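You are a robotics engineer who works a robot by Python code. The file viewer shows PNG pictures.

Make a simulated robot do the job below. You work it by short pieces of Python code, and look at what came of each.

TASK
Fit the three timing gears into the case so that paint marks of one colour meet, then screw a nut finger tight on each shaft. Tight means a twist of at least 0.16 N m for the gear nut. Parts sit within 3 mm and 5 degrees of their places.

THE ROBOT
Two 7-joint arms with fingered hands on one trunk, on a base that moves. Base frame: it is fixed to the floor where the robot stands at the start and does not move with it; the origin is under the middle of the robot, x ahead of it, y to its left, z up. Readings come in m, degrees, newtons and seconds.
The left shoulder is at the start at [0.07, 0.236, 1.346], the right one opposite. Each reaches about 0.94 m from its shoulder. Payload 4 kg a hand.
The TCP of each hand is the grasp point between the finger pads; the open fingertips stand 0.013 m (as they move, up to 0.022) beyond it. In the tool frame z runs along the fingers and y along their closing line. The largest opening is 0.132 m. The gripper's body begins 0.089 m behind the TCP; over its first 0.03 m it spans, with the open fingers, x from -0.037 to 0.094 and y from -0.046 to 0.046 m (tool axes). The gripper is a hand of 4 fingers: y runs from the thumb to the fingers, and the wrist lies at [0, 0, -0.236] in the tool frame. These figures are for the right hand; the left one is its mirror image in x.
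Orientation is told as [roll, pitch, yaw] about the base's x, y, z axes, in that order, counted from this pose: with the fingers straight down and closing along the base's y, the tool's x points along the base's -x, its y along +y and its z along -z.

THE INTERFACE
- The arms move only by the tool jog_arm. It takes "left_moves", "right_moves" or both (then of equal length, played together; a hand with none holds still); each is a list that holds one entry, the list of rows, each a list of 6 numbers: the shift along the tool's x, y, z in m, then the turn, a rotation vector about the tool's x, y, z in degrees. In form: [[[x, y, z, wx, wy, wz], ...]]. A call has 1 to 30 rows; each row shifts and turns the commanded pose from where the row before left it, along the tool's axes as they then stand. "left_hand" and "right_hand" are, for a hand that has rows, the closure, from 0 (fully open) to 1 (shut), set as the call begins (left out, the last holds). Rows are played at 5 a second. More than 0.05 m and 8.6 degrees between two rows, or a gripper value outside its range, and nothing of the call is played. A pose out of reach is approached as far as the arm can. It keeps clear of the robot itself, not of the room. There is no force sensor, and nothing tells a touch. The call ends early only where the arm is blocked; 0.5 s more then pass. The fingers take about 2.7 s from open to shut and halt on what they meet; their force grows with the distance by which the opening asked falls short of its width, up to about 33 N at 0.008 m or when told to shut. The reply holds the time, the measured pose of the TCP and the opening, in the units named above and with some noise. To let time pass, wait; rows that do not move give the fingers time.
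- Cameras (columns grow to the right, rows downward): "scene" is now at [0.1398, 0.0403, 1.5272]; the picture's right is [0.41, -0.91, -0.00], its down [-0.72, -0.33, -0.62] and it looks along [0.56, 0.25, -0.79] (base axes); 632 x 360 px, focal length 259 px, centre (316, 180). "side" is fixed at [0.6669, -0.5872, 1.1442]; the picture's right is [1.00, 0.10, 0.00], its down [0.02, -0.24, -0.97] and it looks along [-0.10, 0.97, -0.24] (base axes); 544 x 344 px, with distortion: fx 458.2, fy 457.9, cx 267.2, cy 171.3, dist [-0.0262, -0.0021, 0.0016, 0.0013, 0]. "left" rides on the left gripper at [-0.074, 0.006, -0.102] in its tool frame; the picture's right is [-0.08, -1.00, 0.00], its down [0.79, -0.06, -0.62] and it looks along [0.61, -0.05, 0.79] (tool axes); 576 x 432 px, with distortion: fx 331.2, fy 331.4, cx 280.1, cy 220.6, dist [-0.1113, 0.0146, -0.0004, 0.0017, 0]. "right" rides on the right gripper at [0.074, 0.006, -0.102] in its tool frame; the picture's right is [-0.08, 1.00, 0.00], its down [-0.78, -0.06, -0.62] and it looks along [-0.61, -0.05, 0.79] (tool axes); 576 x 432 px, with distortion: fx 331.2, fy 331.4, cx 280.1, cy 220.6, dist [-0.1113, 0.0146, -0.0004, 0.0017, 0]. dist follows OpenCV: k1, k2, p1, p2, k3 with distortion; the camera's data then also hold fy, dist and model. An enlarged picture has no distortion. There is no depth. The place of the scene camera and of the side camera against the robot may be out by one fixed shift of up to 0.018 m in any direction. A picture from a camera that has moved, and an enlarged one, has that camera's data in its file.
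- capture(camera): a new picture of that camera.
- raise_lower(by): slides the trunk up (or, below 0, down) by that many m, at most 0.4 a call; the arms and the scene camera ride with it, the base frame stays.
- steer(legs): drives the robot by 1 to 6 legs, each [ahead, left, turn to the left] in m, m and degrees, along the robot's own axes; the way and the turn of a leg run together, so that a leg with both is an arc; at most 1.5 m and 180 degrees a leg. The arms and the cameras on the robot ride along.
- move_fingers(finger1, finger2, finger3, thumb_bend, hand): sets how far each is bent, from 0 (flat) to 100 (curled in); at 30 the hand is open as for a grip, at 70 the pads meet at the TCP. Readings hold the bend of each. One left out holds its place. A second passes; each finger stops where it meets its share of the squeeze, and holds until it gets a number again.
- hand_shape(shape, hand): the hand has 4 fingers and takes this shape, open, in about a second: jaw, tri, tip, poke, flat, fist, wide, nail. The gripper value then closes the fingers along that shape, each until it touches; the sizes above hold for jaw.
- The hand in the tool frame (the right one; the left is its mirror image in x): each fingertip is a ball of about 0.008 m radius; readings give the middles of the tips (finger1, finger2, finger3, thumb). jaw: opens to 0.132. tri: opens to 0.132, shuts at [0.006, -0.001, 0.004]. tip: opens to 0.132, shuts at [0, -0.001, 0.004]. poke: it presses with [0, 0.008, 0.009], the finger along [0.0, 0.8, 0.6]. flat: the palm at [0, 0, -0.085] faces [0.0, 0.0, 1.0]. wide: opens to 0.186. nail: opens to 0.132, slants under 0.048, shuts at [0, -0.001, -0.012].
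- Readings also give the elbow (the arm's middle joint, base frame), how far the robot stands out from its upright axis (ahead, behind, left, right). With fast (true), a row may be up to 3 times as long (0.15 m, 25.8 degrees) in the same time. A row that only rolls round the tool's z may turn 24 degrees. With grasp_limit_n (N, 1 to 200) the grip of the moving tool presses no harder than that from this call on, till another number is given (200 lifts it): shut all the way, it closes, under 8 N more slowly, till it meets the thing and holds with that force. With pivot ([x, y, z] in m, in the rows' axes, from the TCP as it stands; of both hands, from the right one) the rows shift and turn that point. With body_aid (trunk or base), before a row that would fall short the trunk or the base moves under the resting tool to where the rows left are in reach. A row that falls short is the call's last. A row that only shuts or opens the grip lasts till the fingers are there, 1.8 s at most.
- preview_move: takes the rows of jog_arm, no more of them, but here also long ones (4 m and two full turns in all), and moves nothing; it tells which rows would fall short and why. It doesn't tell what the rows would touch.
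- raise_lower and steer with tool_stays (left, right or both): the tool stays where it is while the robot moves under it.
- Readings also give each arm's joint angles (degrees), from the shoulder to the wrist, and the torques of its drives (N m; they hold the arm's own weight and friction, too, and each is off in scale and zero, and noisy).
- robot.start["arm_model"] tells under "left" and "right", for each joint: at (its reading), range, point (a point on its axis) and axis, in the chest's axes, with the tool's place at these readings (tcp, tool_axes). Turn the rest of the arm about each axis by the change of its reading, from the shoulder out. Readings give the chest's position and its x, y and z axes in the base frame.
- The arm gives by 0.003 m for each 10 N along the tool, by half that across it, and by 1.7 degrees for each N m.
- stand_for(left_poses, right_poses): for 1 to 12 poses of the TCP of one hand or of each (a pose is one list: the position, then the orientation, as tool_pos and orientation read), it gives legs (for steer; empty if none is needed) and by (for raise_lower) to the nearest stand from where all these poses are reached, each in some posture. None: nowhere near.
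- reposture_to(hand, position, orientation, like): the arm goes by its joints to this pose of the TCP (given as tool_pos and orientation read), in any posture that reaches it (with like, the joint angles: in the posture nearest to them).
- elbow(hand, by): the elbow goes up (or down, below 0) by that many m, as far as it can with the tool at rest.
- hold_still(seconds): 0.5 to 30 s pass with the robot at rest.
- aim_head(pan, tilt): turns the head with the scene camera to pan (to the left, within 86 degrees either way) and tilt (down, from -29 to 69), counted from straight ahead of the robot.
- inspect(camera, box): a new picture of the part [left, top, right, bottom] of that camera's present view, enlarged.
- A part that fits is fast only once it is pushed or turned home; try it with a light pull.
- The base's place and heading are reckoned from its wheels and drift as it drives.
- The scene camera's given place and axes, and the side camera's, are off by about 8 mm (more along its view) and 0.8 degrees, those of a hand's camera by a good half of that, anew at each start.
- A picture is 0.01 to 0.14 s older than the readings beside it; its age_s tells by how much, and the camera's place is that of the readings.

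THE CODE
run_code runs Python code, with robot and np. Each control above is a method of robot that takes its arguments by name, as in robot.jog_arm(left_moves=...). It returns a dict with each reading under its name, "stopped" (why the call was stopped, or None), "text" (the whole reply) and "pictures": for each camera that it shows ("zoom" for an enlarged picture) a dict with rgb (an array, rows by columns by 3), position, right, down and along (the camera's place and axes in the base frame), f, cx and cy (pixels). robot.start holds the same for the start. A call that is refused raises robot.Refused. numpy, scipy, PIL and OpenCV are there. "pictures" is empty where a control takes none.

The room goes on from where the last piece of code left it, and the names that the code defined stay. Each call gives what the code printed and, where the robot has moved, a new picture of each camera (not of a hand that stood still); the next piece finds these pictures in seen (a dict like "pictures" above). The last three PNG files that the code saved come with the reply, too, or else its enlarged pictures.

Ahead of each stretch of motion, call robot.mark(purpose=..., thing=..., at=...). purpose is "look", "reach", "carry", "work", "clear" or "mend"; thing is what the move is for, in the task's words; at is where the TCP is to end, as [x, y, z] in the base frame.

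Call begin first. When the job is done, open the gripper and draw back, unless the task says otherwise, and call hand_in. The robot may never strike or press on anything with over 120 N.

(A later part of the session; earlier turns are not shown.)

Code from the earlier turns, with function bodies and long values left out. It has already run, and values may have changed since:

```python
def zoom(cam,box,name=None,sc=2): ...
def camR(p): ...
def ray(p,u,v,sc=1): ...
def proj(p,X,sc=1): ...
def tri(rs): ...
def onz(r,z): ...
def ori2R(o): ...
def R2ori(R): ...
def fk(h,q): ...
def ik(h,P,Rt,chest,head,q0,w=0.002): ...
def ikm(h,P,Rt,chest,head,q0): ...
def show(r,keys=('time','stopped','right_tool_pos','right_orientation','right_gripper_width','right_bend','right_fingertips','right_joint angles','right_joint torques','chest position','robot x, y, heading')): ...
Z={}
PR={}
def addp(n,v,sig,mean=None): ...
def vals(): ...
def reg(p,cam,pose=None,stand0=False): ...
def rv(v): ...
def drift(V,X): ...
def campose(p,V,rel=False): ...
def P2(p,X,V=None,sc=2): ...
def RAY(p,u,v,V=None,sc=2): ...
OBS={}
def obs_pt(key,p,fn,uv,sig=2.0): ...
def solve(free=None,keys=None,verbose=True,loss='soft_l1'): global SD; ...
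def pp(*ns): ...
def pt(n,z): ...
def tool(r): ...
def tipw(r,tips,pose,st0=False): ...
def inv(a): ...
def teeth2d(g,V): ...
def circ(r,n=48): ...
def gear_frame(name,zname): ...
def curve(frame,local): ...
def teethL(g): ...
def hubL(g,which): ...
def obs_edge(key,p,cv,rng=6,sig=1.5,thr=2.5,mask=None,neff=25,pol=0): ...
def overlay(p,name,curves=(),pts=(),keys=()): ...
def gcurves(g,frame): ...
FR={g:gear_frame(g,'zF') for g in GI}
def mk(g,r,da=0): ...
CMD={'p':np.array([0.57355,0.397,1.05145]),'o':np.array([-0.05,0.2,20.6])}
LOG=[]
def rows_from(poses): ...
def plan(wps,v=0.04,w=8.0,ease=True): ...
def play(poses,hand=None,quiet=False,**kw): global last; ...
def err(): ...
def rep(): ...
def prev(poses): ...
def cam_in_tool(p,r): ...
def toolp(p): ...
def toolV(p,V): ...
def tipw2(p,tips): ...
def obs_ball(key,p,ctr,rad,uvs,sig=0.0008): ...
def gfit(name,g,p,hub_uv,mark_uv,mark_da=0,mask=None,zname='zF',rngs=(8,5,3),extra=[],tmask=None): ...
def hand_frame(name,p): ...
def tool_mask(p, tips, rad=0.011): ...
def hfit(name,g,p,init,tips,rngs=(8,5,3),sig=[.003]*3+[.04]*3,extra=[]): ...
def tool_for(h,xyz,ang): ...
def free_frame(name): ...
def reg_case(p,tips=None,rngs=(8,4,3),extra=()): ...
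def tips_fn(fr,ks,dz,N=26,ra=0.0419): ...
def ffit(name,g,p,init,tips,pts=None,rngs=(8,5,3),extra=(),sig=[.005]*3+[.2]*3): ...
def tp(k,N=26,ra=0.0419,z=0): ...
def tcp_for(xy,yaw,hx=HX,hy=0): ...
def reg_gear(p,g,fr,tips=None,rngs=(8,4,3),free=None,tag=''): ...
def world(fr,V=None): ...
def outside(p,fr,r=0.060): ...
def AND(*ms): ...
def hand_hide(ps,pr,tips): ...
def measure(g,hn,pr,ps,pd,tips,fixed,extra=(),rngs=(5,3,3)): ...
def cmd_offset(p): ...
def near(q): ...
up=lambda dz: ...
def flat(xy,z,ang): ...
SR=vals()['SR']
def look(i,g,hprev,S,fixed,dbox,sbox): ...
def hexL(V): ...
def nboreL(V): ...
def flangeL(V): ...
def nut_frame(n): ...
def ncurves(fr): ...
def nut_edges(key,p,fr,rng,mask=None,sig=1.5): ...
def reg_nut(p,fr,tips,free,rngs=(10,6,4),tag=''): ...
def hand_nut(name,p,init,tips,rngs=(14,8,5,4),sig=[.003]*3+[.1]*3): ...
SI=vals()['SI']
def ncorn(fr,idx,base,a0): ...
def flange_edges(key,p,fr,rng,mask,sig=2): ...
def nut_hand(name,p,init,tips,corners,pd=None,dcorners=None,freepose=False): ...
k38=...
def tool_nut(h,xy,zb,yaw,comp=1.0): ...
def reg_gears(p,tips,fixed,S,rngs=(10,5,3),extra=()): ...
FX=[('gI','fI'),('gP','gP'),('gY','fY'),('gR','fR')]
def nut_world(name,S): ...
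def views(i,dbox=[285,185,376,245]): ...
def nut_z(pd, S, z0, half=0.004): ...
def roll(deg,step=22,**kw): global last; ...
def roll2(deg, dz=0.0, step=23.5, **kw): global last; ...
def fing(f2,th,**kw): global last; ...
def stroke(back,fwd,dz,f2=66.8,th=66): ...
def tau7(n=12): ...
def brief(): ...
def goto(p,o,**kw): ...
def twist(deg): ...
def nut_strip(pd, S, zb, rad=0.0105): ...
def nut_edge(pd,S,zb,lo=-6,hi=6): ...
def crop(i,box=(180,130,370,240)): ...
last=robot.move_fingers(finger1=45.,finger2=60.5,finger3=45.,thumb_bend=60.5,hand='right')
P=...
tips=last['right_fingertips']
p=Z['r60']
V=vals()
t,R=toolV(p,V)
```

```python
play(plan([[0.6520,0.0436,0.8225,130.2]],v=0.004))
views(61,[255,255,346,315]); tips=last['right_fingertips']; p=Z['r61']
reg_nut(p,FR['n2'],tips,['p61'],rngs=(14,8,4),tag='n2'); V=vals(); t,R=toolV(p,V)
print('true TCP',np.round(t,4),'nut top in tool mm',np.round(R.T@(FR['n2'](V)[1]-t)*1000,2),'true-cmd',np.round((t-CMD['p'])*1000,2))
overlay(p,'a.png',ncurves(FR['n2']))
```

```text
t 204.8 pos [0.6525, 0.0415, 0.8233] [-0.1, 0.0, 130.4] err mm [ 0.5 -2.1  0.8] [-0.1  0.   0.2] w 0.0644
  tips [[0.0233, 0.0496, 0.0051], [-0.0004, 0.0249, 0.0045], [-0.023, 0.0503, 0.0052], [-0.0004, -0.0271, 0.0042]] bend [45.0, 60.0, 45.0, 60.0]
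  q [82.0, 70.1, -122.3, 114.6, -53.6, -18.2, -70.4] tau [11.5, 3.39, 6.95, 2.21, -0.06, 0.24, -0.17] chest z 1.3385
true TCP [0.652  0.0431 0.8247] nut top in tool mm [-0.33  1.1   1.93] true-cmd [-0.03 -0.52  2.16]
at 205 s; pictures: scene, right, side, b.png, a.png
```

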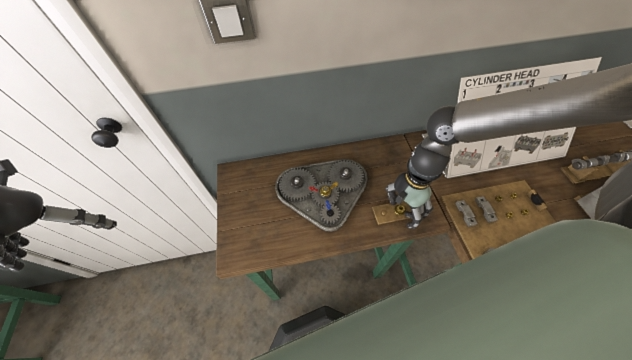

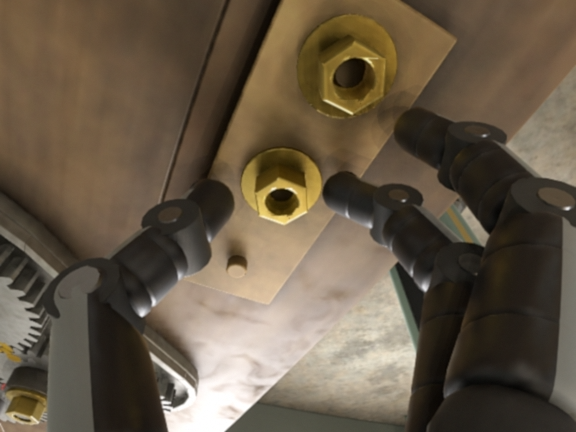

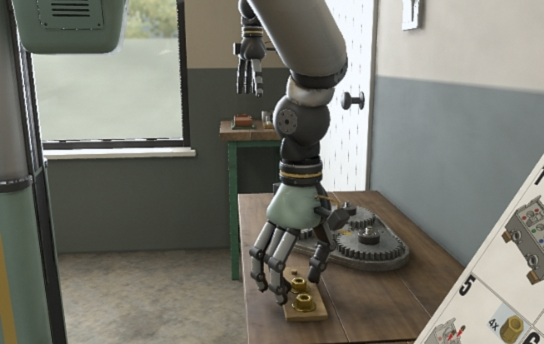

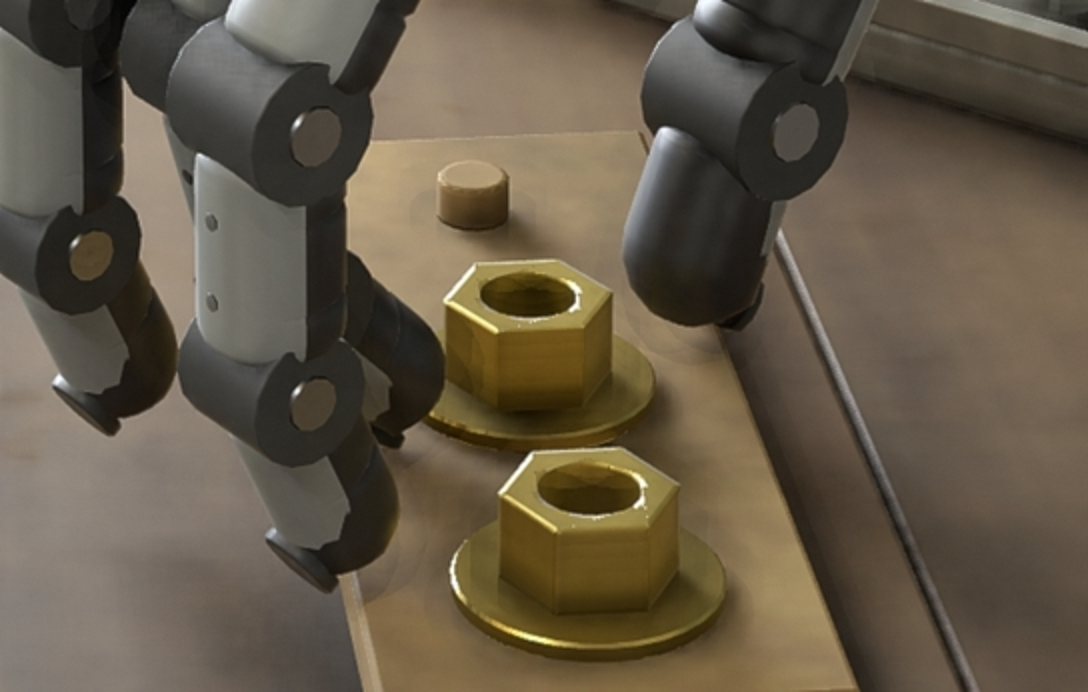

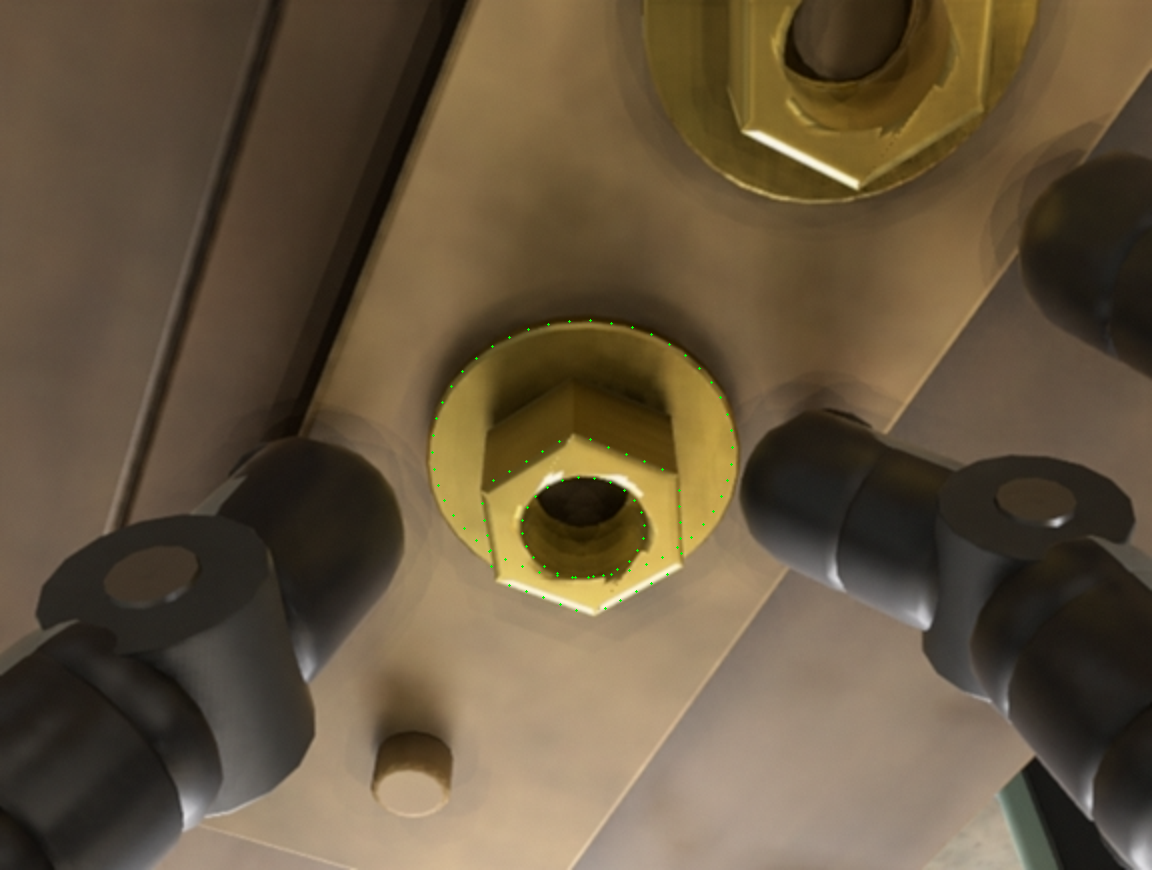

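```python
fing(66.8,66); brief()
robot.mark(purpose='carry',thing='second gear nut',at=[SR[0],SR[1],0.862])
play(plan([[0.6520,0.0436,0.838,130.2]],v=0.006))
views(62,[255,245,346,305])
```

```text
yaw 130 tau7 -0.13 tau5,6 [0.09, 0.09] err [ 1.  -0.6  2.2] dyaw 0.2 f2 [0.0001, 0.0169, 0.0057] th [0.0004, -0.0171, 0.0034] q7 -70.3
t 207.2 pos [0.6525, 0.0442, 0.839] [-0.2, -0.1, 130.4] err mm [0.5 0.6 1. ] [-0.2 -0.1  0.2] w 0.0548
  tips [[0.0233, 0.0496, 0.0051], [0.0001, 0.0169, 0.0057], [-0.023, 0.0503, 0.0052], [-0.0004, -0.0158, 0.0024]] bend [45.0, 64.0, 45.0, 65.0]
  q [83.7, 71.5, -121.2, 116.7, -56.3, -17.8, -69.3] tau [11.9, 3.21, 7.07, 2.37, -0.19, 0.11, -0.09] chest z 1.3385
at 207 s; pictures: scene, right, side, a.png, b.png
```

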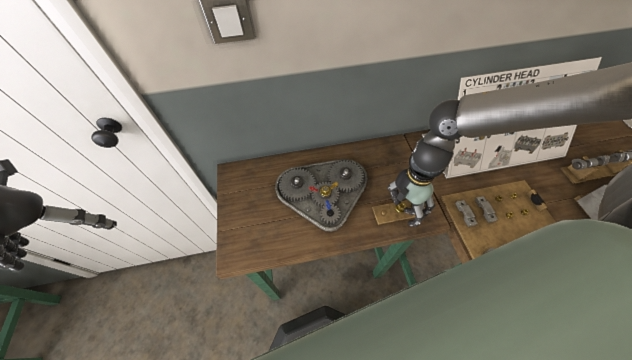

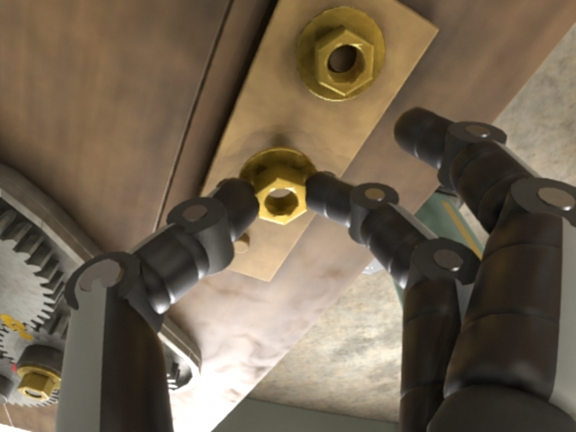

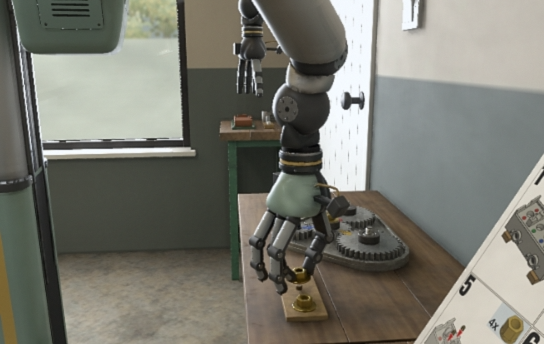

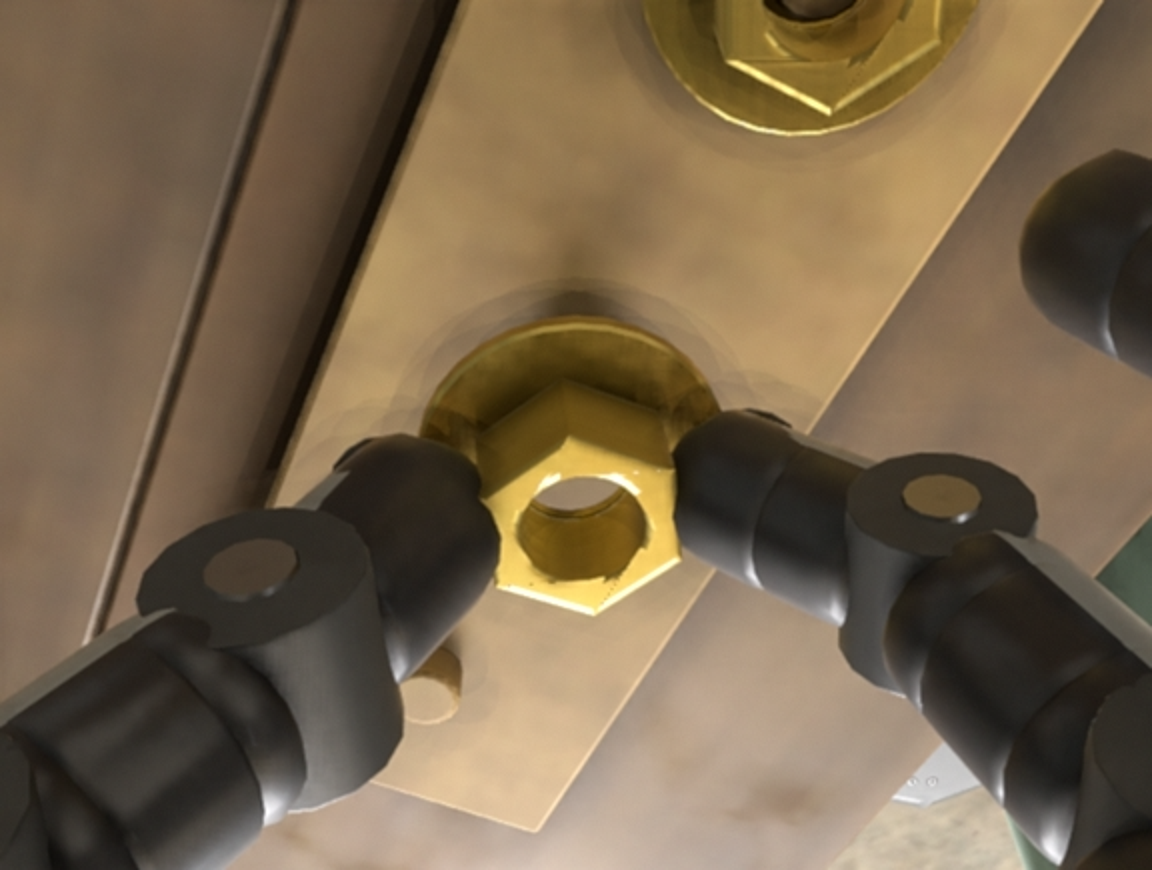

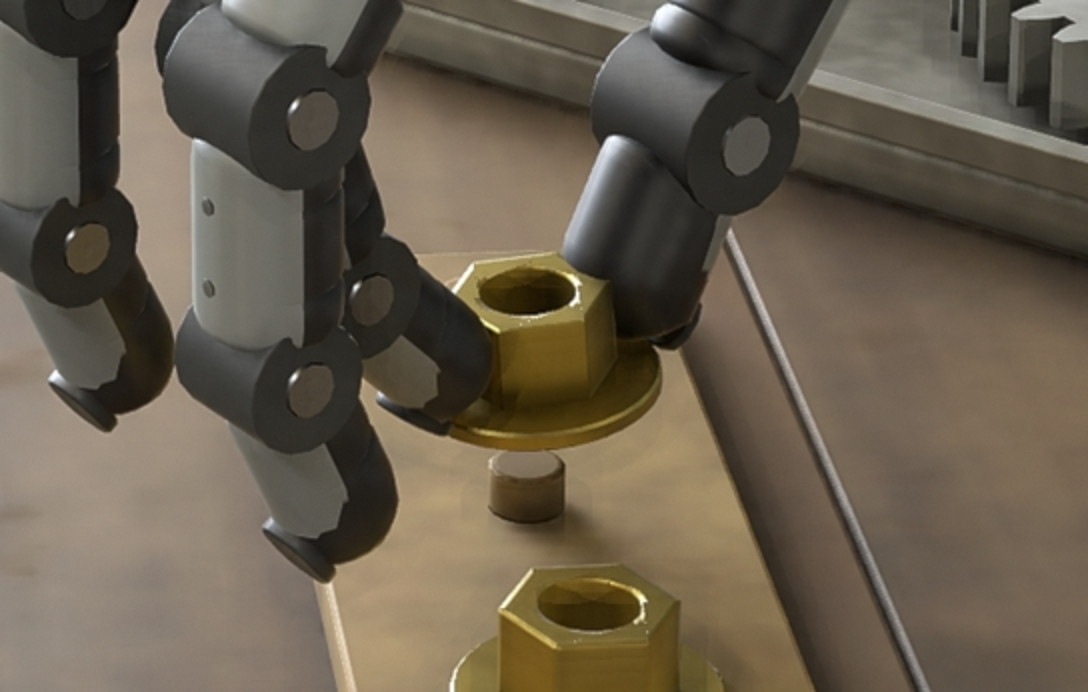

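```python
p=Z['r62']; pd=Z['d62']
addp('k62',k38.copy(),[.003]*3+[.15]*3); fr=hand_frame('k62',p); V=vals()
for lev in (0,1):
    try:
        X=ncorn(fr,list(range(6)),[lev]*6,-90)(V); print(lev,np.round(P2(p,X)).tolist(),np.round(P2(pd,X)).tolist())
    except Exception as e: print(e)
```

```text
0 [[573.0, 426.0], [483.0, 488.0], [500.0, 576.0], [597.0, 604.0], [683.0, 551.0], [676.0, 461.0]] [[576.0, 324.0], [603.0, 285.0], [548.0, 256.0], [466.0, 266.0], [437.0, 304.0], [491.0, 334.0]]
1 [[565.0, 368.0], [480.0, 428.0], [496.0, 514.0], [589.0, 543.0], [670.0, 491.0], [663.0, 402.0]] [[581.0, 404.0], [608.0, 363.0], [553.0, 333.0], [469.0, 342.0], [440.0, 383.0], [495.0, 414.0]]
at 207 s; pictures: none, as the robot has not moved
```

```python
tips=last['right_fingertips']
k62=nut_hand('k62',p,k38.copy(),tips,[(0,0,(571,434)),(1,0,(481,498)),(2,0,(498,585)),(3,0,(594,613)),(4,0,(681,559)),(5,0,(673,468)),(0,1,(564,379))],pd=pd,
   dcorners=[(0,0,(581,317)),(1,0,(610,280)),(2,0,(557,251)),(3,0,(474,262)),(5,0,(496,331)),(0,1,(588,399)),(1,1,(616,359))])
overlay(p,'a.png',ncurves(FR['k62'])); overlay(pd,'b.png',ncurves(FR['k62']))
for Y0 in (236,):
    print(np.round(tool_nut(k62,SR,0.868,Y0),4))
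```

```text
iters 2 rms>1.3: {}
k62 top in hand mm [0.91 1.18 0.47] axis lean x,y deg [-0.36  5.21] bottom [ 1.   -0.03 13.72]
[  0.74     0.3449   0.8817   5.214   -0.3639 235.9834]
at 207 s; pictures: a.png, b.png
```

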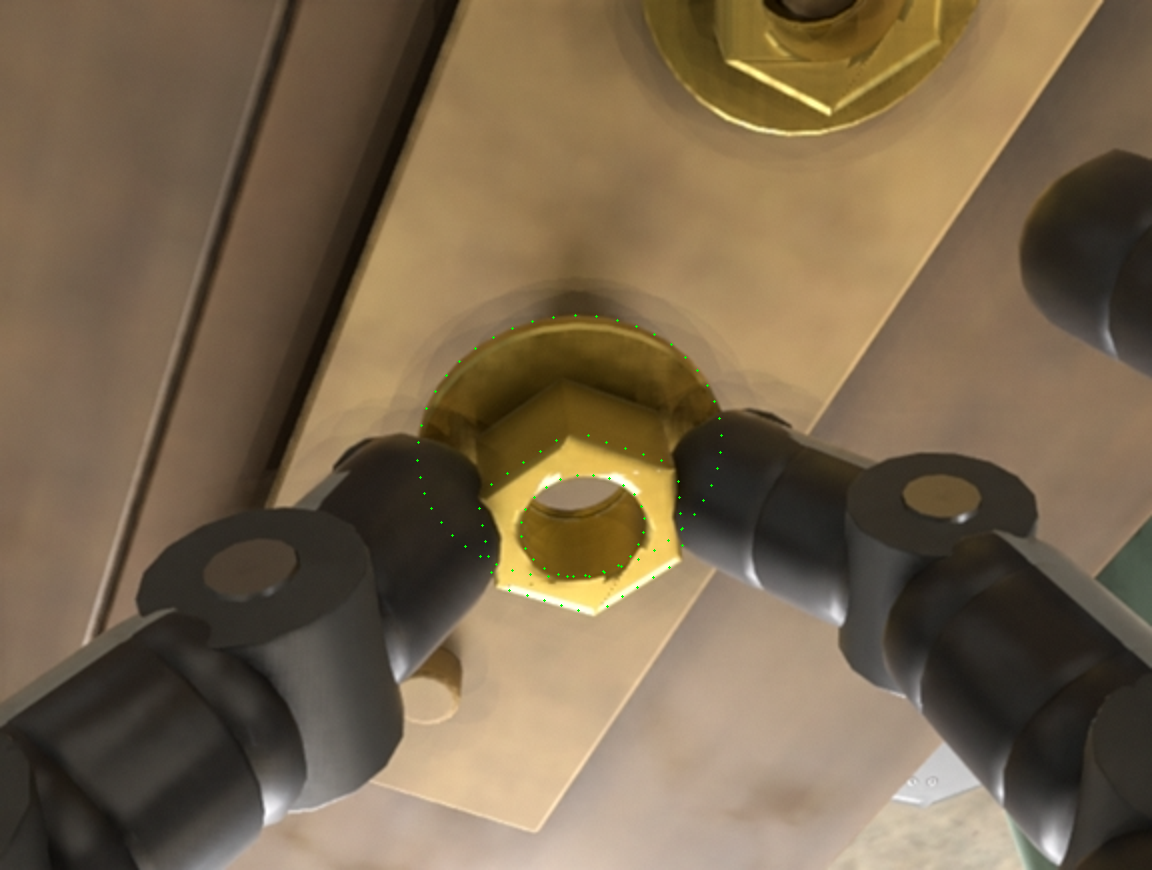

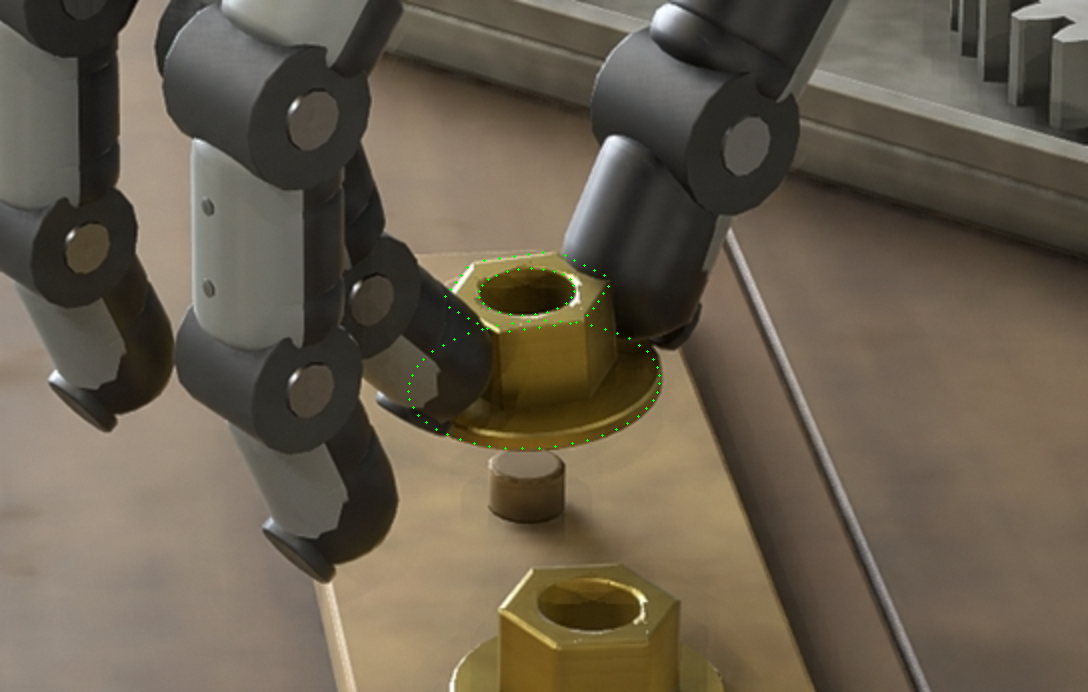

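```python
Y0=236
a=tool_nut(k62,SR,0.868,Y0); b=tool_nut(k62,SR,0.8555,Y0)
robot.mark(purpose='carry',thing='second gear nut',at=[float(x) for x in b[:3]])
P=plan([[0.662,0.075,0.878,0.6,0,142],[0.715,0.26,0.892,3.6,-0.2,207],a],v=0.035,w=8.0); 
CM=dict(CMD); CMD['p']=a[:3].copy(); CMD['o']=a[3:].copy(); P2_=plan([b],v=0.005); CMD.update(CM)
P=P+P2_; prev(P); play(P)
last=robot.hold_still(seconds=0.5); rep()
BR=[298,176,389,236]
views(63,BR)
```

```text
19 rows: every row is in reach
right fingertips at the last pose, as now bent (base frame): [[0.794, 0.336, 0.87], [0.755, 0.335, 0.866], [0.769, 0.297, 0.87], [0.727, 0.353, 0.866]]
t 212.1 pos [0.7396, 0.3442, 0.8713] [5.5, -0.2, -123.9] err mm [-0.4 -0.7  2.1] [0.29 0.16 0.12] w 0.0545
  tips [[0.0233, 0.0496, 0.0051], [0.0001, 0.0169, 0.0057], [-0.023, 0.0503, 0.0052], [-0.0004, -0.0158, 0.0024]] bend [45.0, 64.0, 45.0, 65.0]
  q [90.3, 16.9, -121.3, 85.9, -62.0, -2.2, -145.8] tau [22.35, 2.17, 8.26, -0.31, -0.28, -0.04, -0.11] chest z 1.345
t 212.6 pos [0.7398, 0.3442, 0.8714] [5.5, -0.2, -123.9] err mm [-0.2 -0.7  2.2] [0.29 0.16 0.12] w 0.0545
  tips [[0.0233, 0.0496, 0.0051], [0.0001, 0.0169, 0.0057], [-0.023, 0.0503, 0.0052], [-0.0004, -0.0158, 0.0024]] bend [45.0, 64.0, 45.0, 65.0]
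  q [90.3, 16.9, -121.3, 85.9, -62.0, -2.2, -145.8] tau [21.86, 1.59, 8.01, -0.47, -0.23, 0.07, -0.13] chest z 1.345
at 213 s; pictures: scene, right, side, a.png, b.png
```

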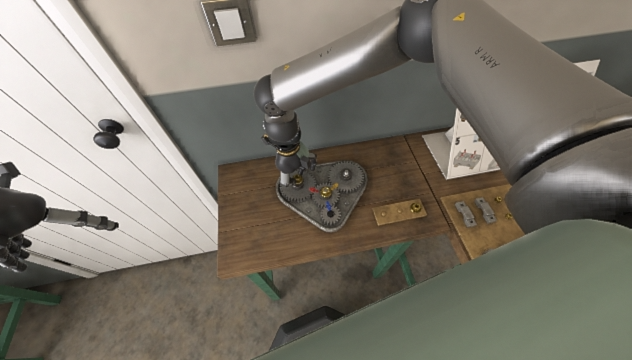

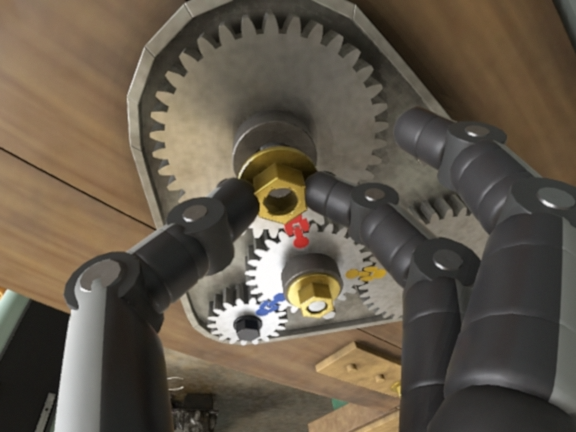

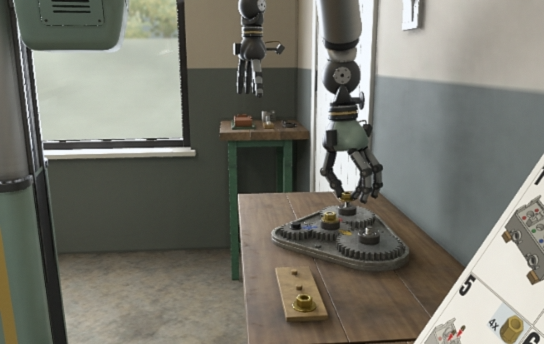

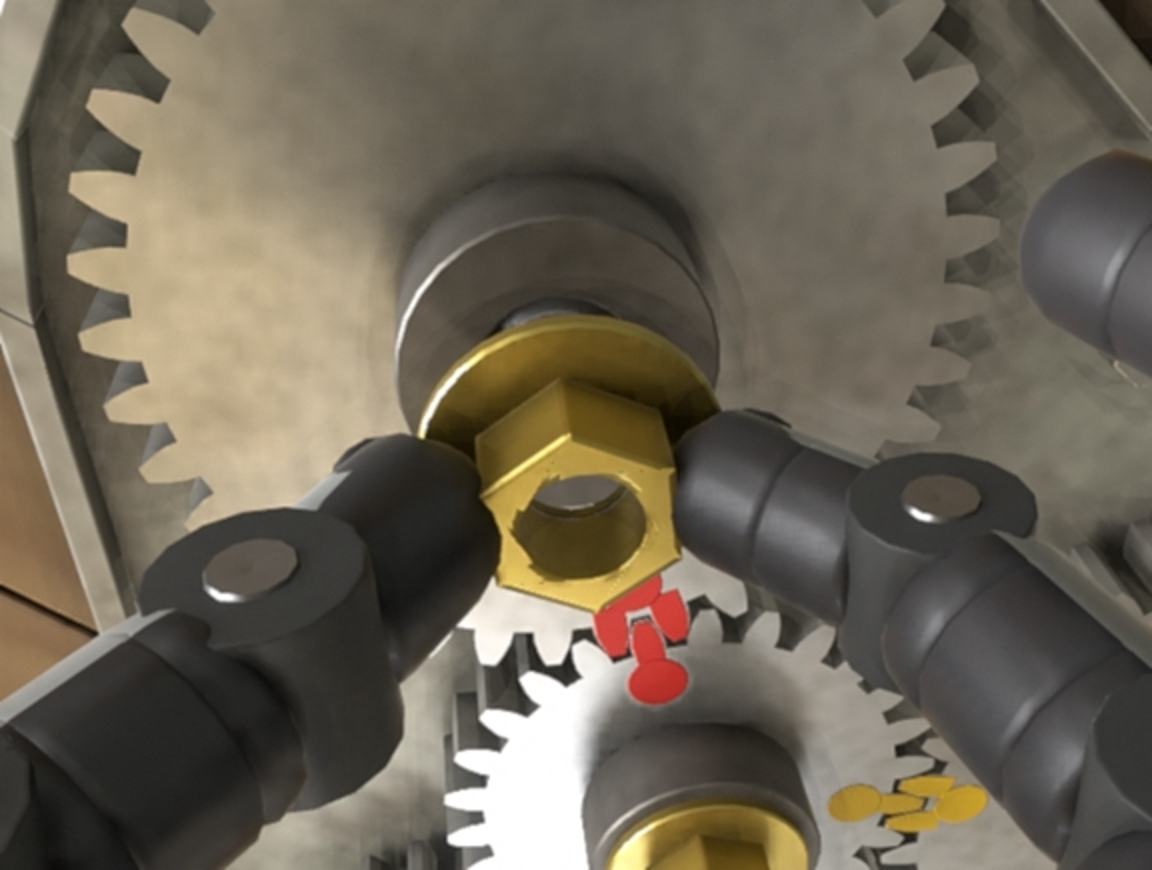

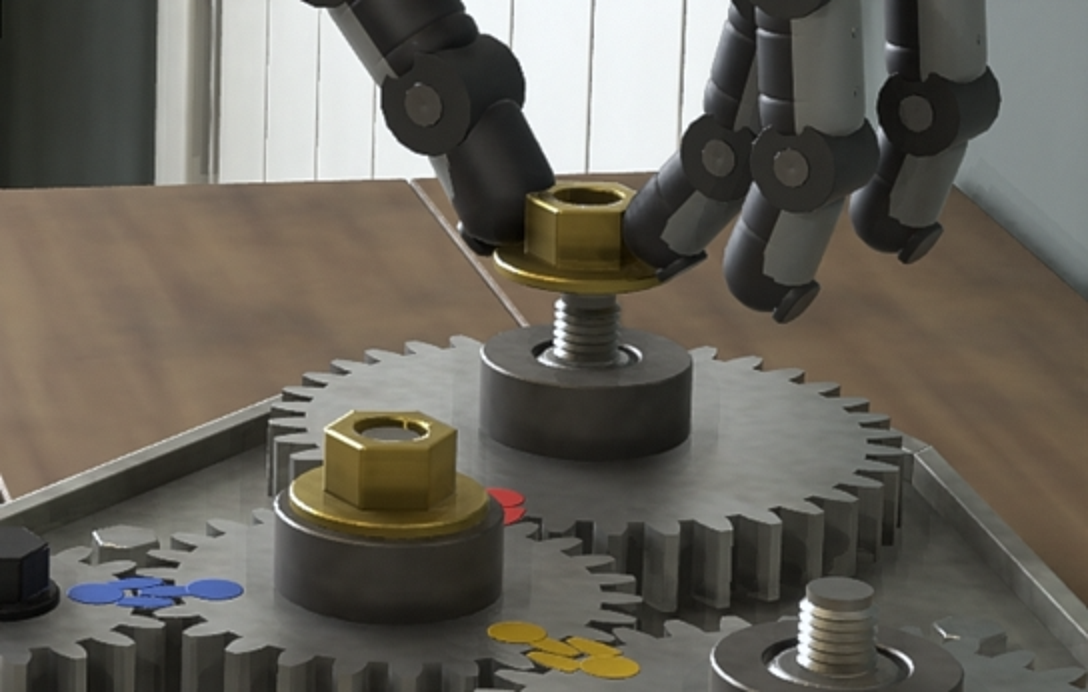

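```python
p=Z['r63']; pd=Z['d63']; tips=last['right_fingertips']; print(FX)
print('nut1',np.round(nut_edge(pd,SI,0.841,-6.5,-3),2),np.round(nut_edge(pd,SI,0.841,3,8),2),nut_z(pd,SI,0.841,0.002))
ks=reg_gears(p,tips,FX,SR)
addp('k63',k62.copy(),[.003]*3+[.15]*3); fr=hand_frame('k63',p); V=vals()
for lev in (0,1):
    X=ncorn(fr,list(range(6)),[lev]*6,-90)(V); print(lev,np.round(P2(p,X)).tolist(),np.round(P2(pd,X)).tolist())
k63=nut_hand('k63',p,k62.copy(),tips,[(0,0,(571,433)),(1,0,(481,497)),(2,0,(498,584)),(3,0,(594,612)),(4,0,(681,558)),(5,0,(673,467)),(0,1,(563,378))])
nut_world('k63',SR); t,R=toolV(p,vals()); print('true-cmd',np.round((t-CMD['p'])*1000,2))
overlay(p,'a.png',ncurves(FR['k63'])+[curve(FR[fn],teethL(gg)) for gg,fn in FX]); overlay(pd,'b.png',ncurves(FR['k63']))
```

```text
[('gI', 'fI'), ('gP', 'gP'), ('gY', 'fY'), ('gR', 'fR')]
nut1 [  -4.96 -119.41] [  6.68 -55.01] 0.8410499999999997
0 [[572.0, 433.0], [480.0, 495.0], [496.0, 584.0], [593.0, 612.0], [680.0, 558.0], [675.0, 468.0]] [[619.0, 175.0], [558.0, 173.0], [529.0, 186.0], [560.0, 201.0], [621.0, 203.0], [650.0, 190.0]]
1 [[561.0, 374.0], [475.0, 434.0], [490.0, 522.0], [583.0, 550.0], [665.0, 497.0], [659.0, 409.0]] [[617.0, 233.0], [556.0, 231.0], [526.0, 245.0], [558.0, 261.0], [620.0, 263.0], [649.0, 249.0]]
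iters 2 rms>1.3: {}
k63 top in hand mm [0.55 1.23 0.99] axis lean x,y deg [0.34 2.73] bottom [ 0.47  0.59 14.28]
nut bottom z 858.49 offset [-0.02 -0.87] tilt 2.8 toward 135
true-cmd [-0.36 -0.05  3.48]
at 213 s; pictures: a.png, b.png
```

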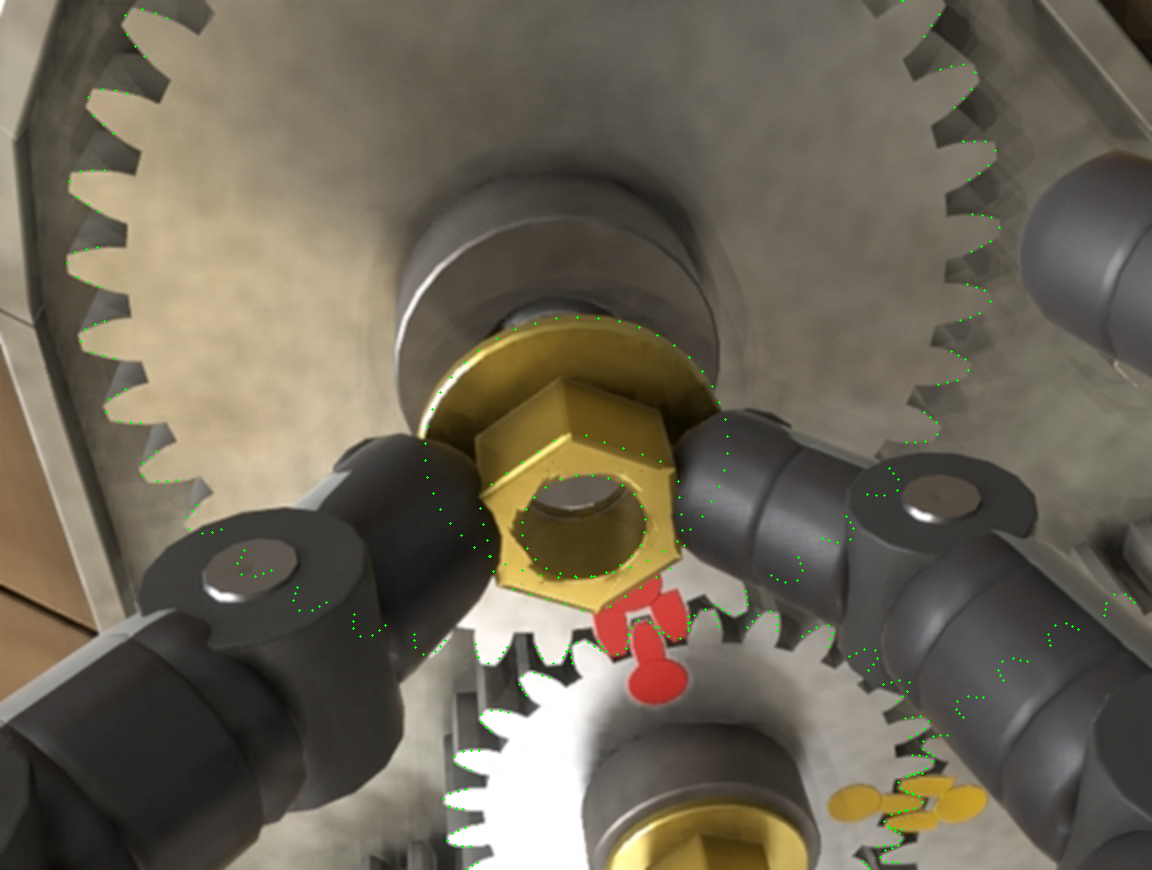

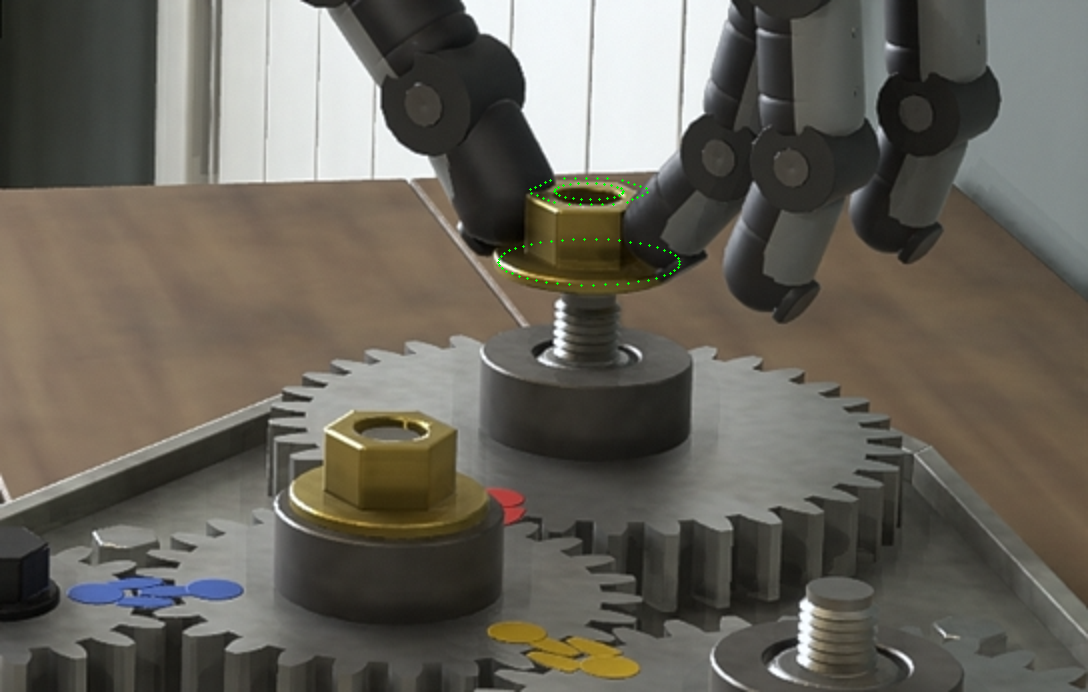

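```python
k63=nut_hand('k63',p,k62.copy(),tips,[(0,0,(571,433)),(1,0,(481,497)),(2,0,(498,584)),(3,0,(594,612)),(4,0,(681,558)),(5,0,(673,467)),(0,1,(563,378))],pd=pd,
  dcorners=[(2,0,(526,193)),(3,0,(558,211)),(4,0,(620,212)),(3,1,(558,267)),(2,1,(525,251))])
solve(free=['k63','p63'],keys=[k for k in ks+['k63.c','k63.d','k63.fl','k63.dfl'] if k in OBS],verbose=True); k63=PR['k63'][0]
print(np.round(k63,4),np.round(k62,4))
nut_world('k63',SR); t,R=toolV(p,vals()); print('true-cmd',np.round((t-CMD['p'])*1000,2), nut_z(pd,SR,0.857))
overlay(pd,'b.png',ncurves(FR['k63']))
```

```text
iters 2 rms>1.3: {}
k63 top in hand mm [0.27 1.21 1.47] axis lean x,y deg [-1.75  5.1 ] bottom [ 0.67  0.03 14.71]
iters 2 rms>1.3: {}
[ 0.0002  0.0012  0.0016  0.0441 -0.0959  1.5944] [ 0.0009  0.0012  0.0005  0.0659 -0.0772  1.5875]
nut bottom z 857.86 offset [-0.39 -0.46] tilt 1.6 toward -137
true-cmd [-0.38 -0.06  3.45] 0.8574999999999995
at 213 s; pictures: b.png
```

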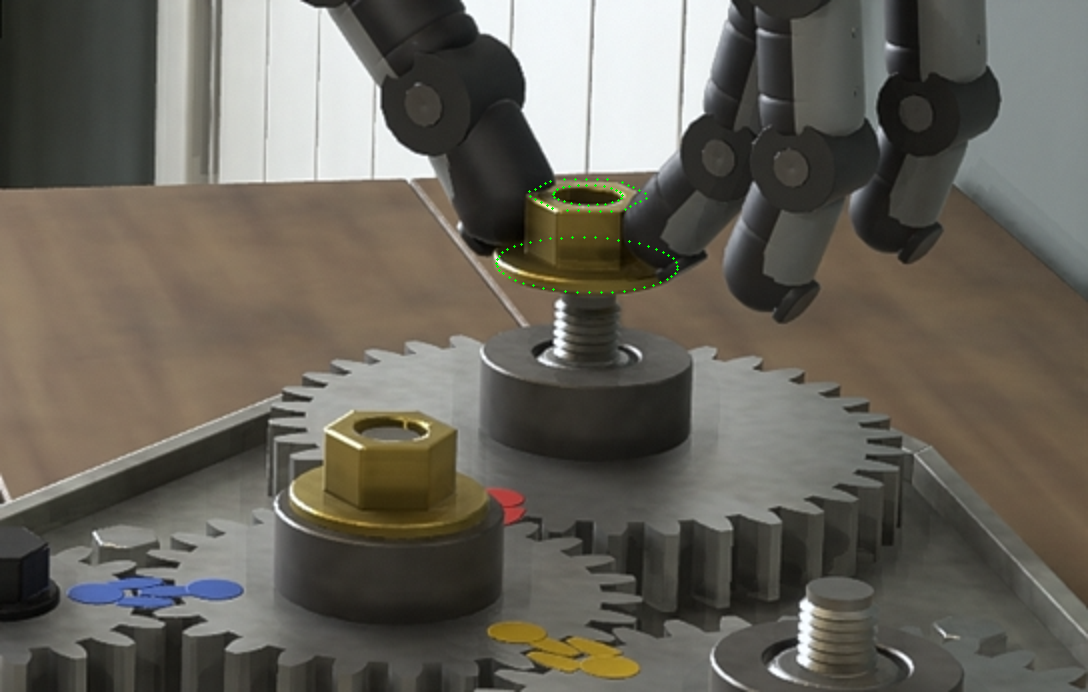

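```python
c=np.r_[CMD['p']+np.array([0.0002,0.0003,-0.0084]),CMD['o']]
robot.mark(purpose='carry',thing='second gear nut',at=[float(x) for x in c[:3]])
play(plan([c],v=0.002))
views(64,BR); print('nut z',nut_z(Z['d64'],SR,0.8495))
```

```text
t 214.1 pos [0.7408, 0.3449, 0.863] [5.5, -0.2, -123.9] err mm [ 0.6 -0.3  2.2] [0.29 0.16 0.12] w 0.0544
  tips [[0.0233, 0.0496, 0.0051], [0.0001, 0.0169, 0.0057], [-0.023, 0.0503, 0.0052], [-0.0004, -0.0158, 0.0024]] bend [45.0, 64.0, 45.0, 65.0]
  q [89.4, 16.5, -121.7, 84.9, -61.4, -2.6, -146.1] tau [21.49, 1.12, 7.61, 0.45, -0.38, 0.4, -0.09] chest z 1.345
nut z 0.8480999999999997
at 214 s; pictures: scene, right, side, a.png, b.png
```

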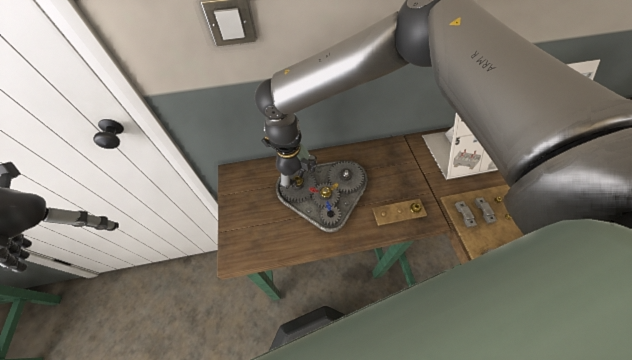

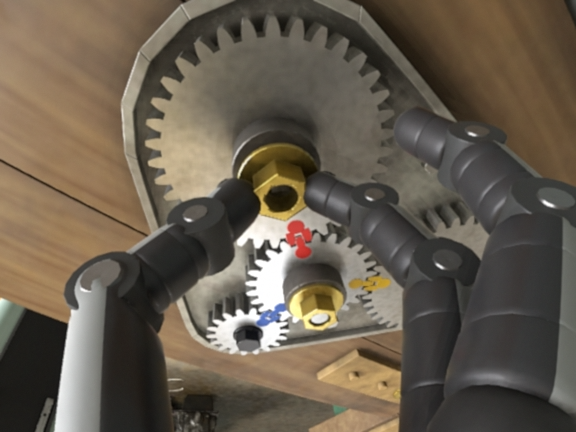

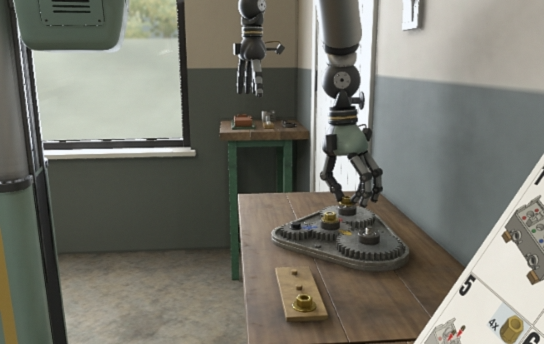

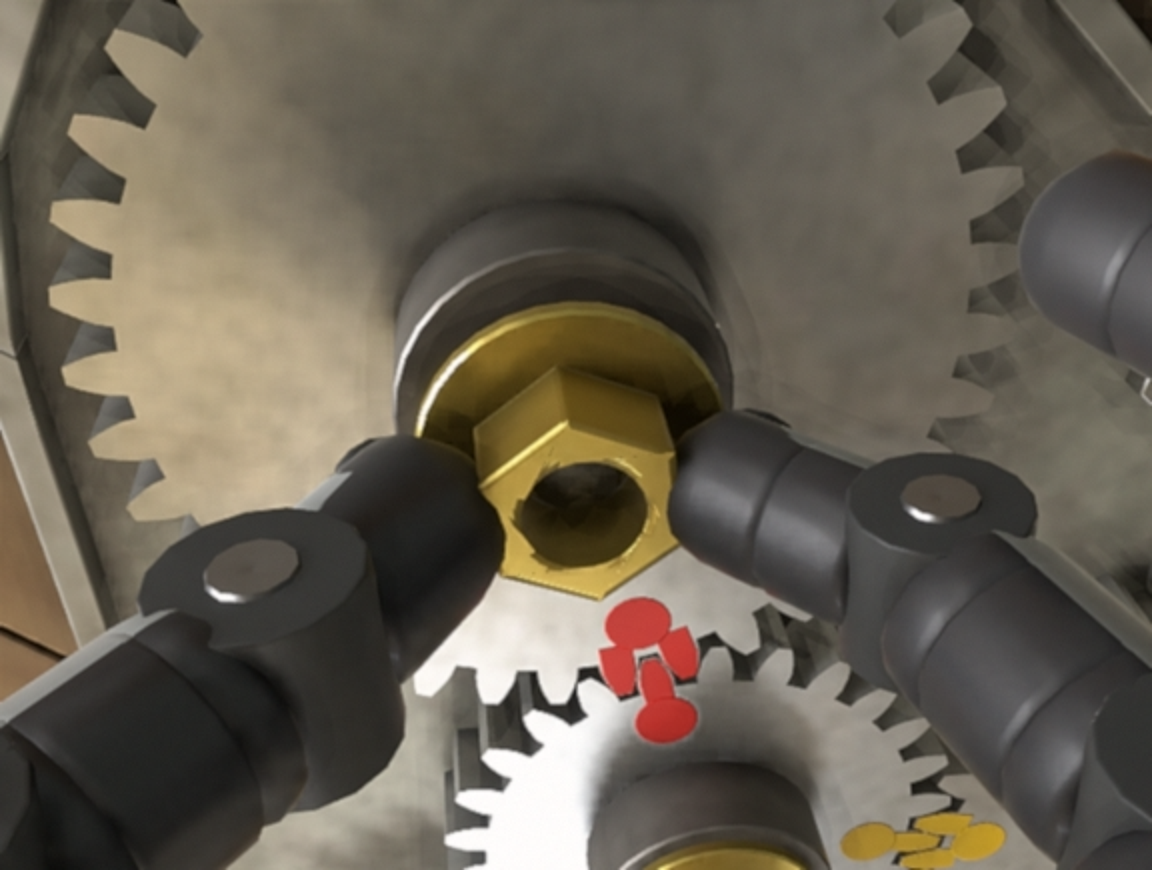

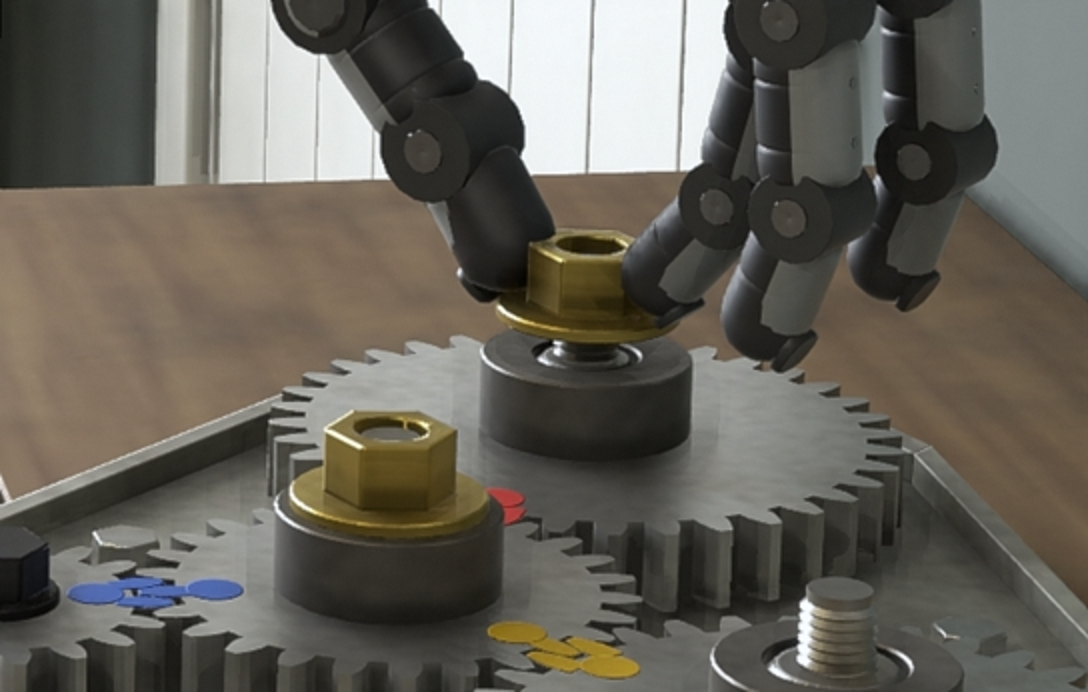

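```python
p=Z['r64']; pd=Z['d64']; tips=last['right_fingertips']
ks=reg_gears(p,tips,FX,SR)
k64=nut_hand('k64',p,k63.copy(),tips,[(0,0,(567,419)),(1,0,(479,485)),(2,0,(500,574)),(3,0,(598,599)),(5,0,(674,453)),(0,1,(558,366))],pd=pd,
  dcorners=[(2,0,(528,241)),(3,0,(560,259)),(4,0,(622,260)),(3,1,(560,316)),(2,1,(528,299))])
solve(free=['k64','p64'],keys=[k for k in ks+['k64.c','k64.d','k64.fl','k64.dfl'] if k in OBS],verbose=True); k64=PR['k64'][0]
print(np.round(k64,4)); nut_world('k64',SR); t,R=toolV(p,vals()); print('true-cmd',np.round((t-CMD['p'])*1000,2))
overlay(pd,'b.png',ncurves(FR['k64'])); overlay(p,'a.png',ncurves(FR['k64']))
print(CMD, np.round(tool_nut(k64,SR,0.8485,236),4))
```

```text
iters 2 rms>1.3: {}
k64 top in hand mm [1.87 1.34 1.32] axis lean x,y deg [-1.69  5.48] bottom [ 2.26  0.07 14.55]
iters 3 rms>1.3: {}
[ 0.0016  0.0013  0.0019  0.0481 -0.1065  1.6157]
nut bottom z 848.59 offset [0.32 0.55] tilt 1.7 toward -120
true-cmd [-0.63 -0.48  2.86]
{'p': array([0.7402, 0.3452, 0.8608]), 'o': array([  5.214 ,  -0.3639, 235.9834])} [  0.7394   0.3445   0.8636   5.6524  -1.9852 235.902 ]
at 214 s; pictures: b.png, a.png
```

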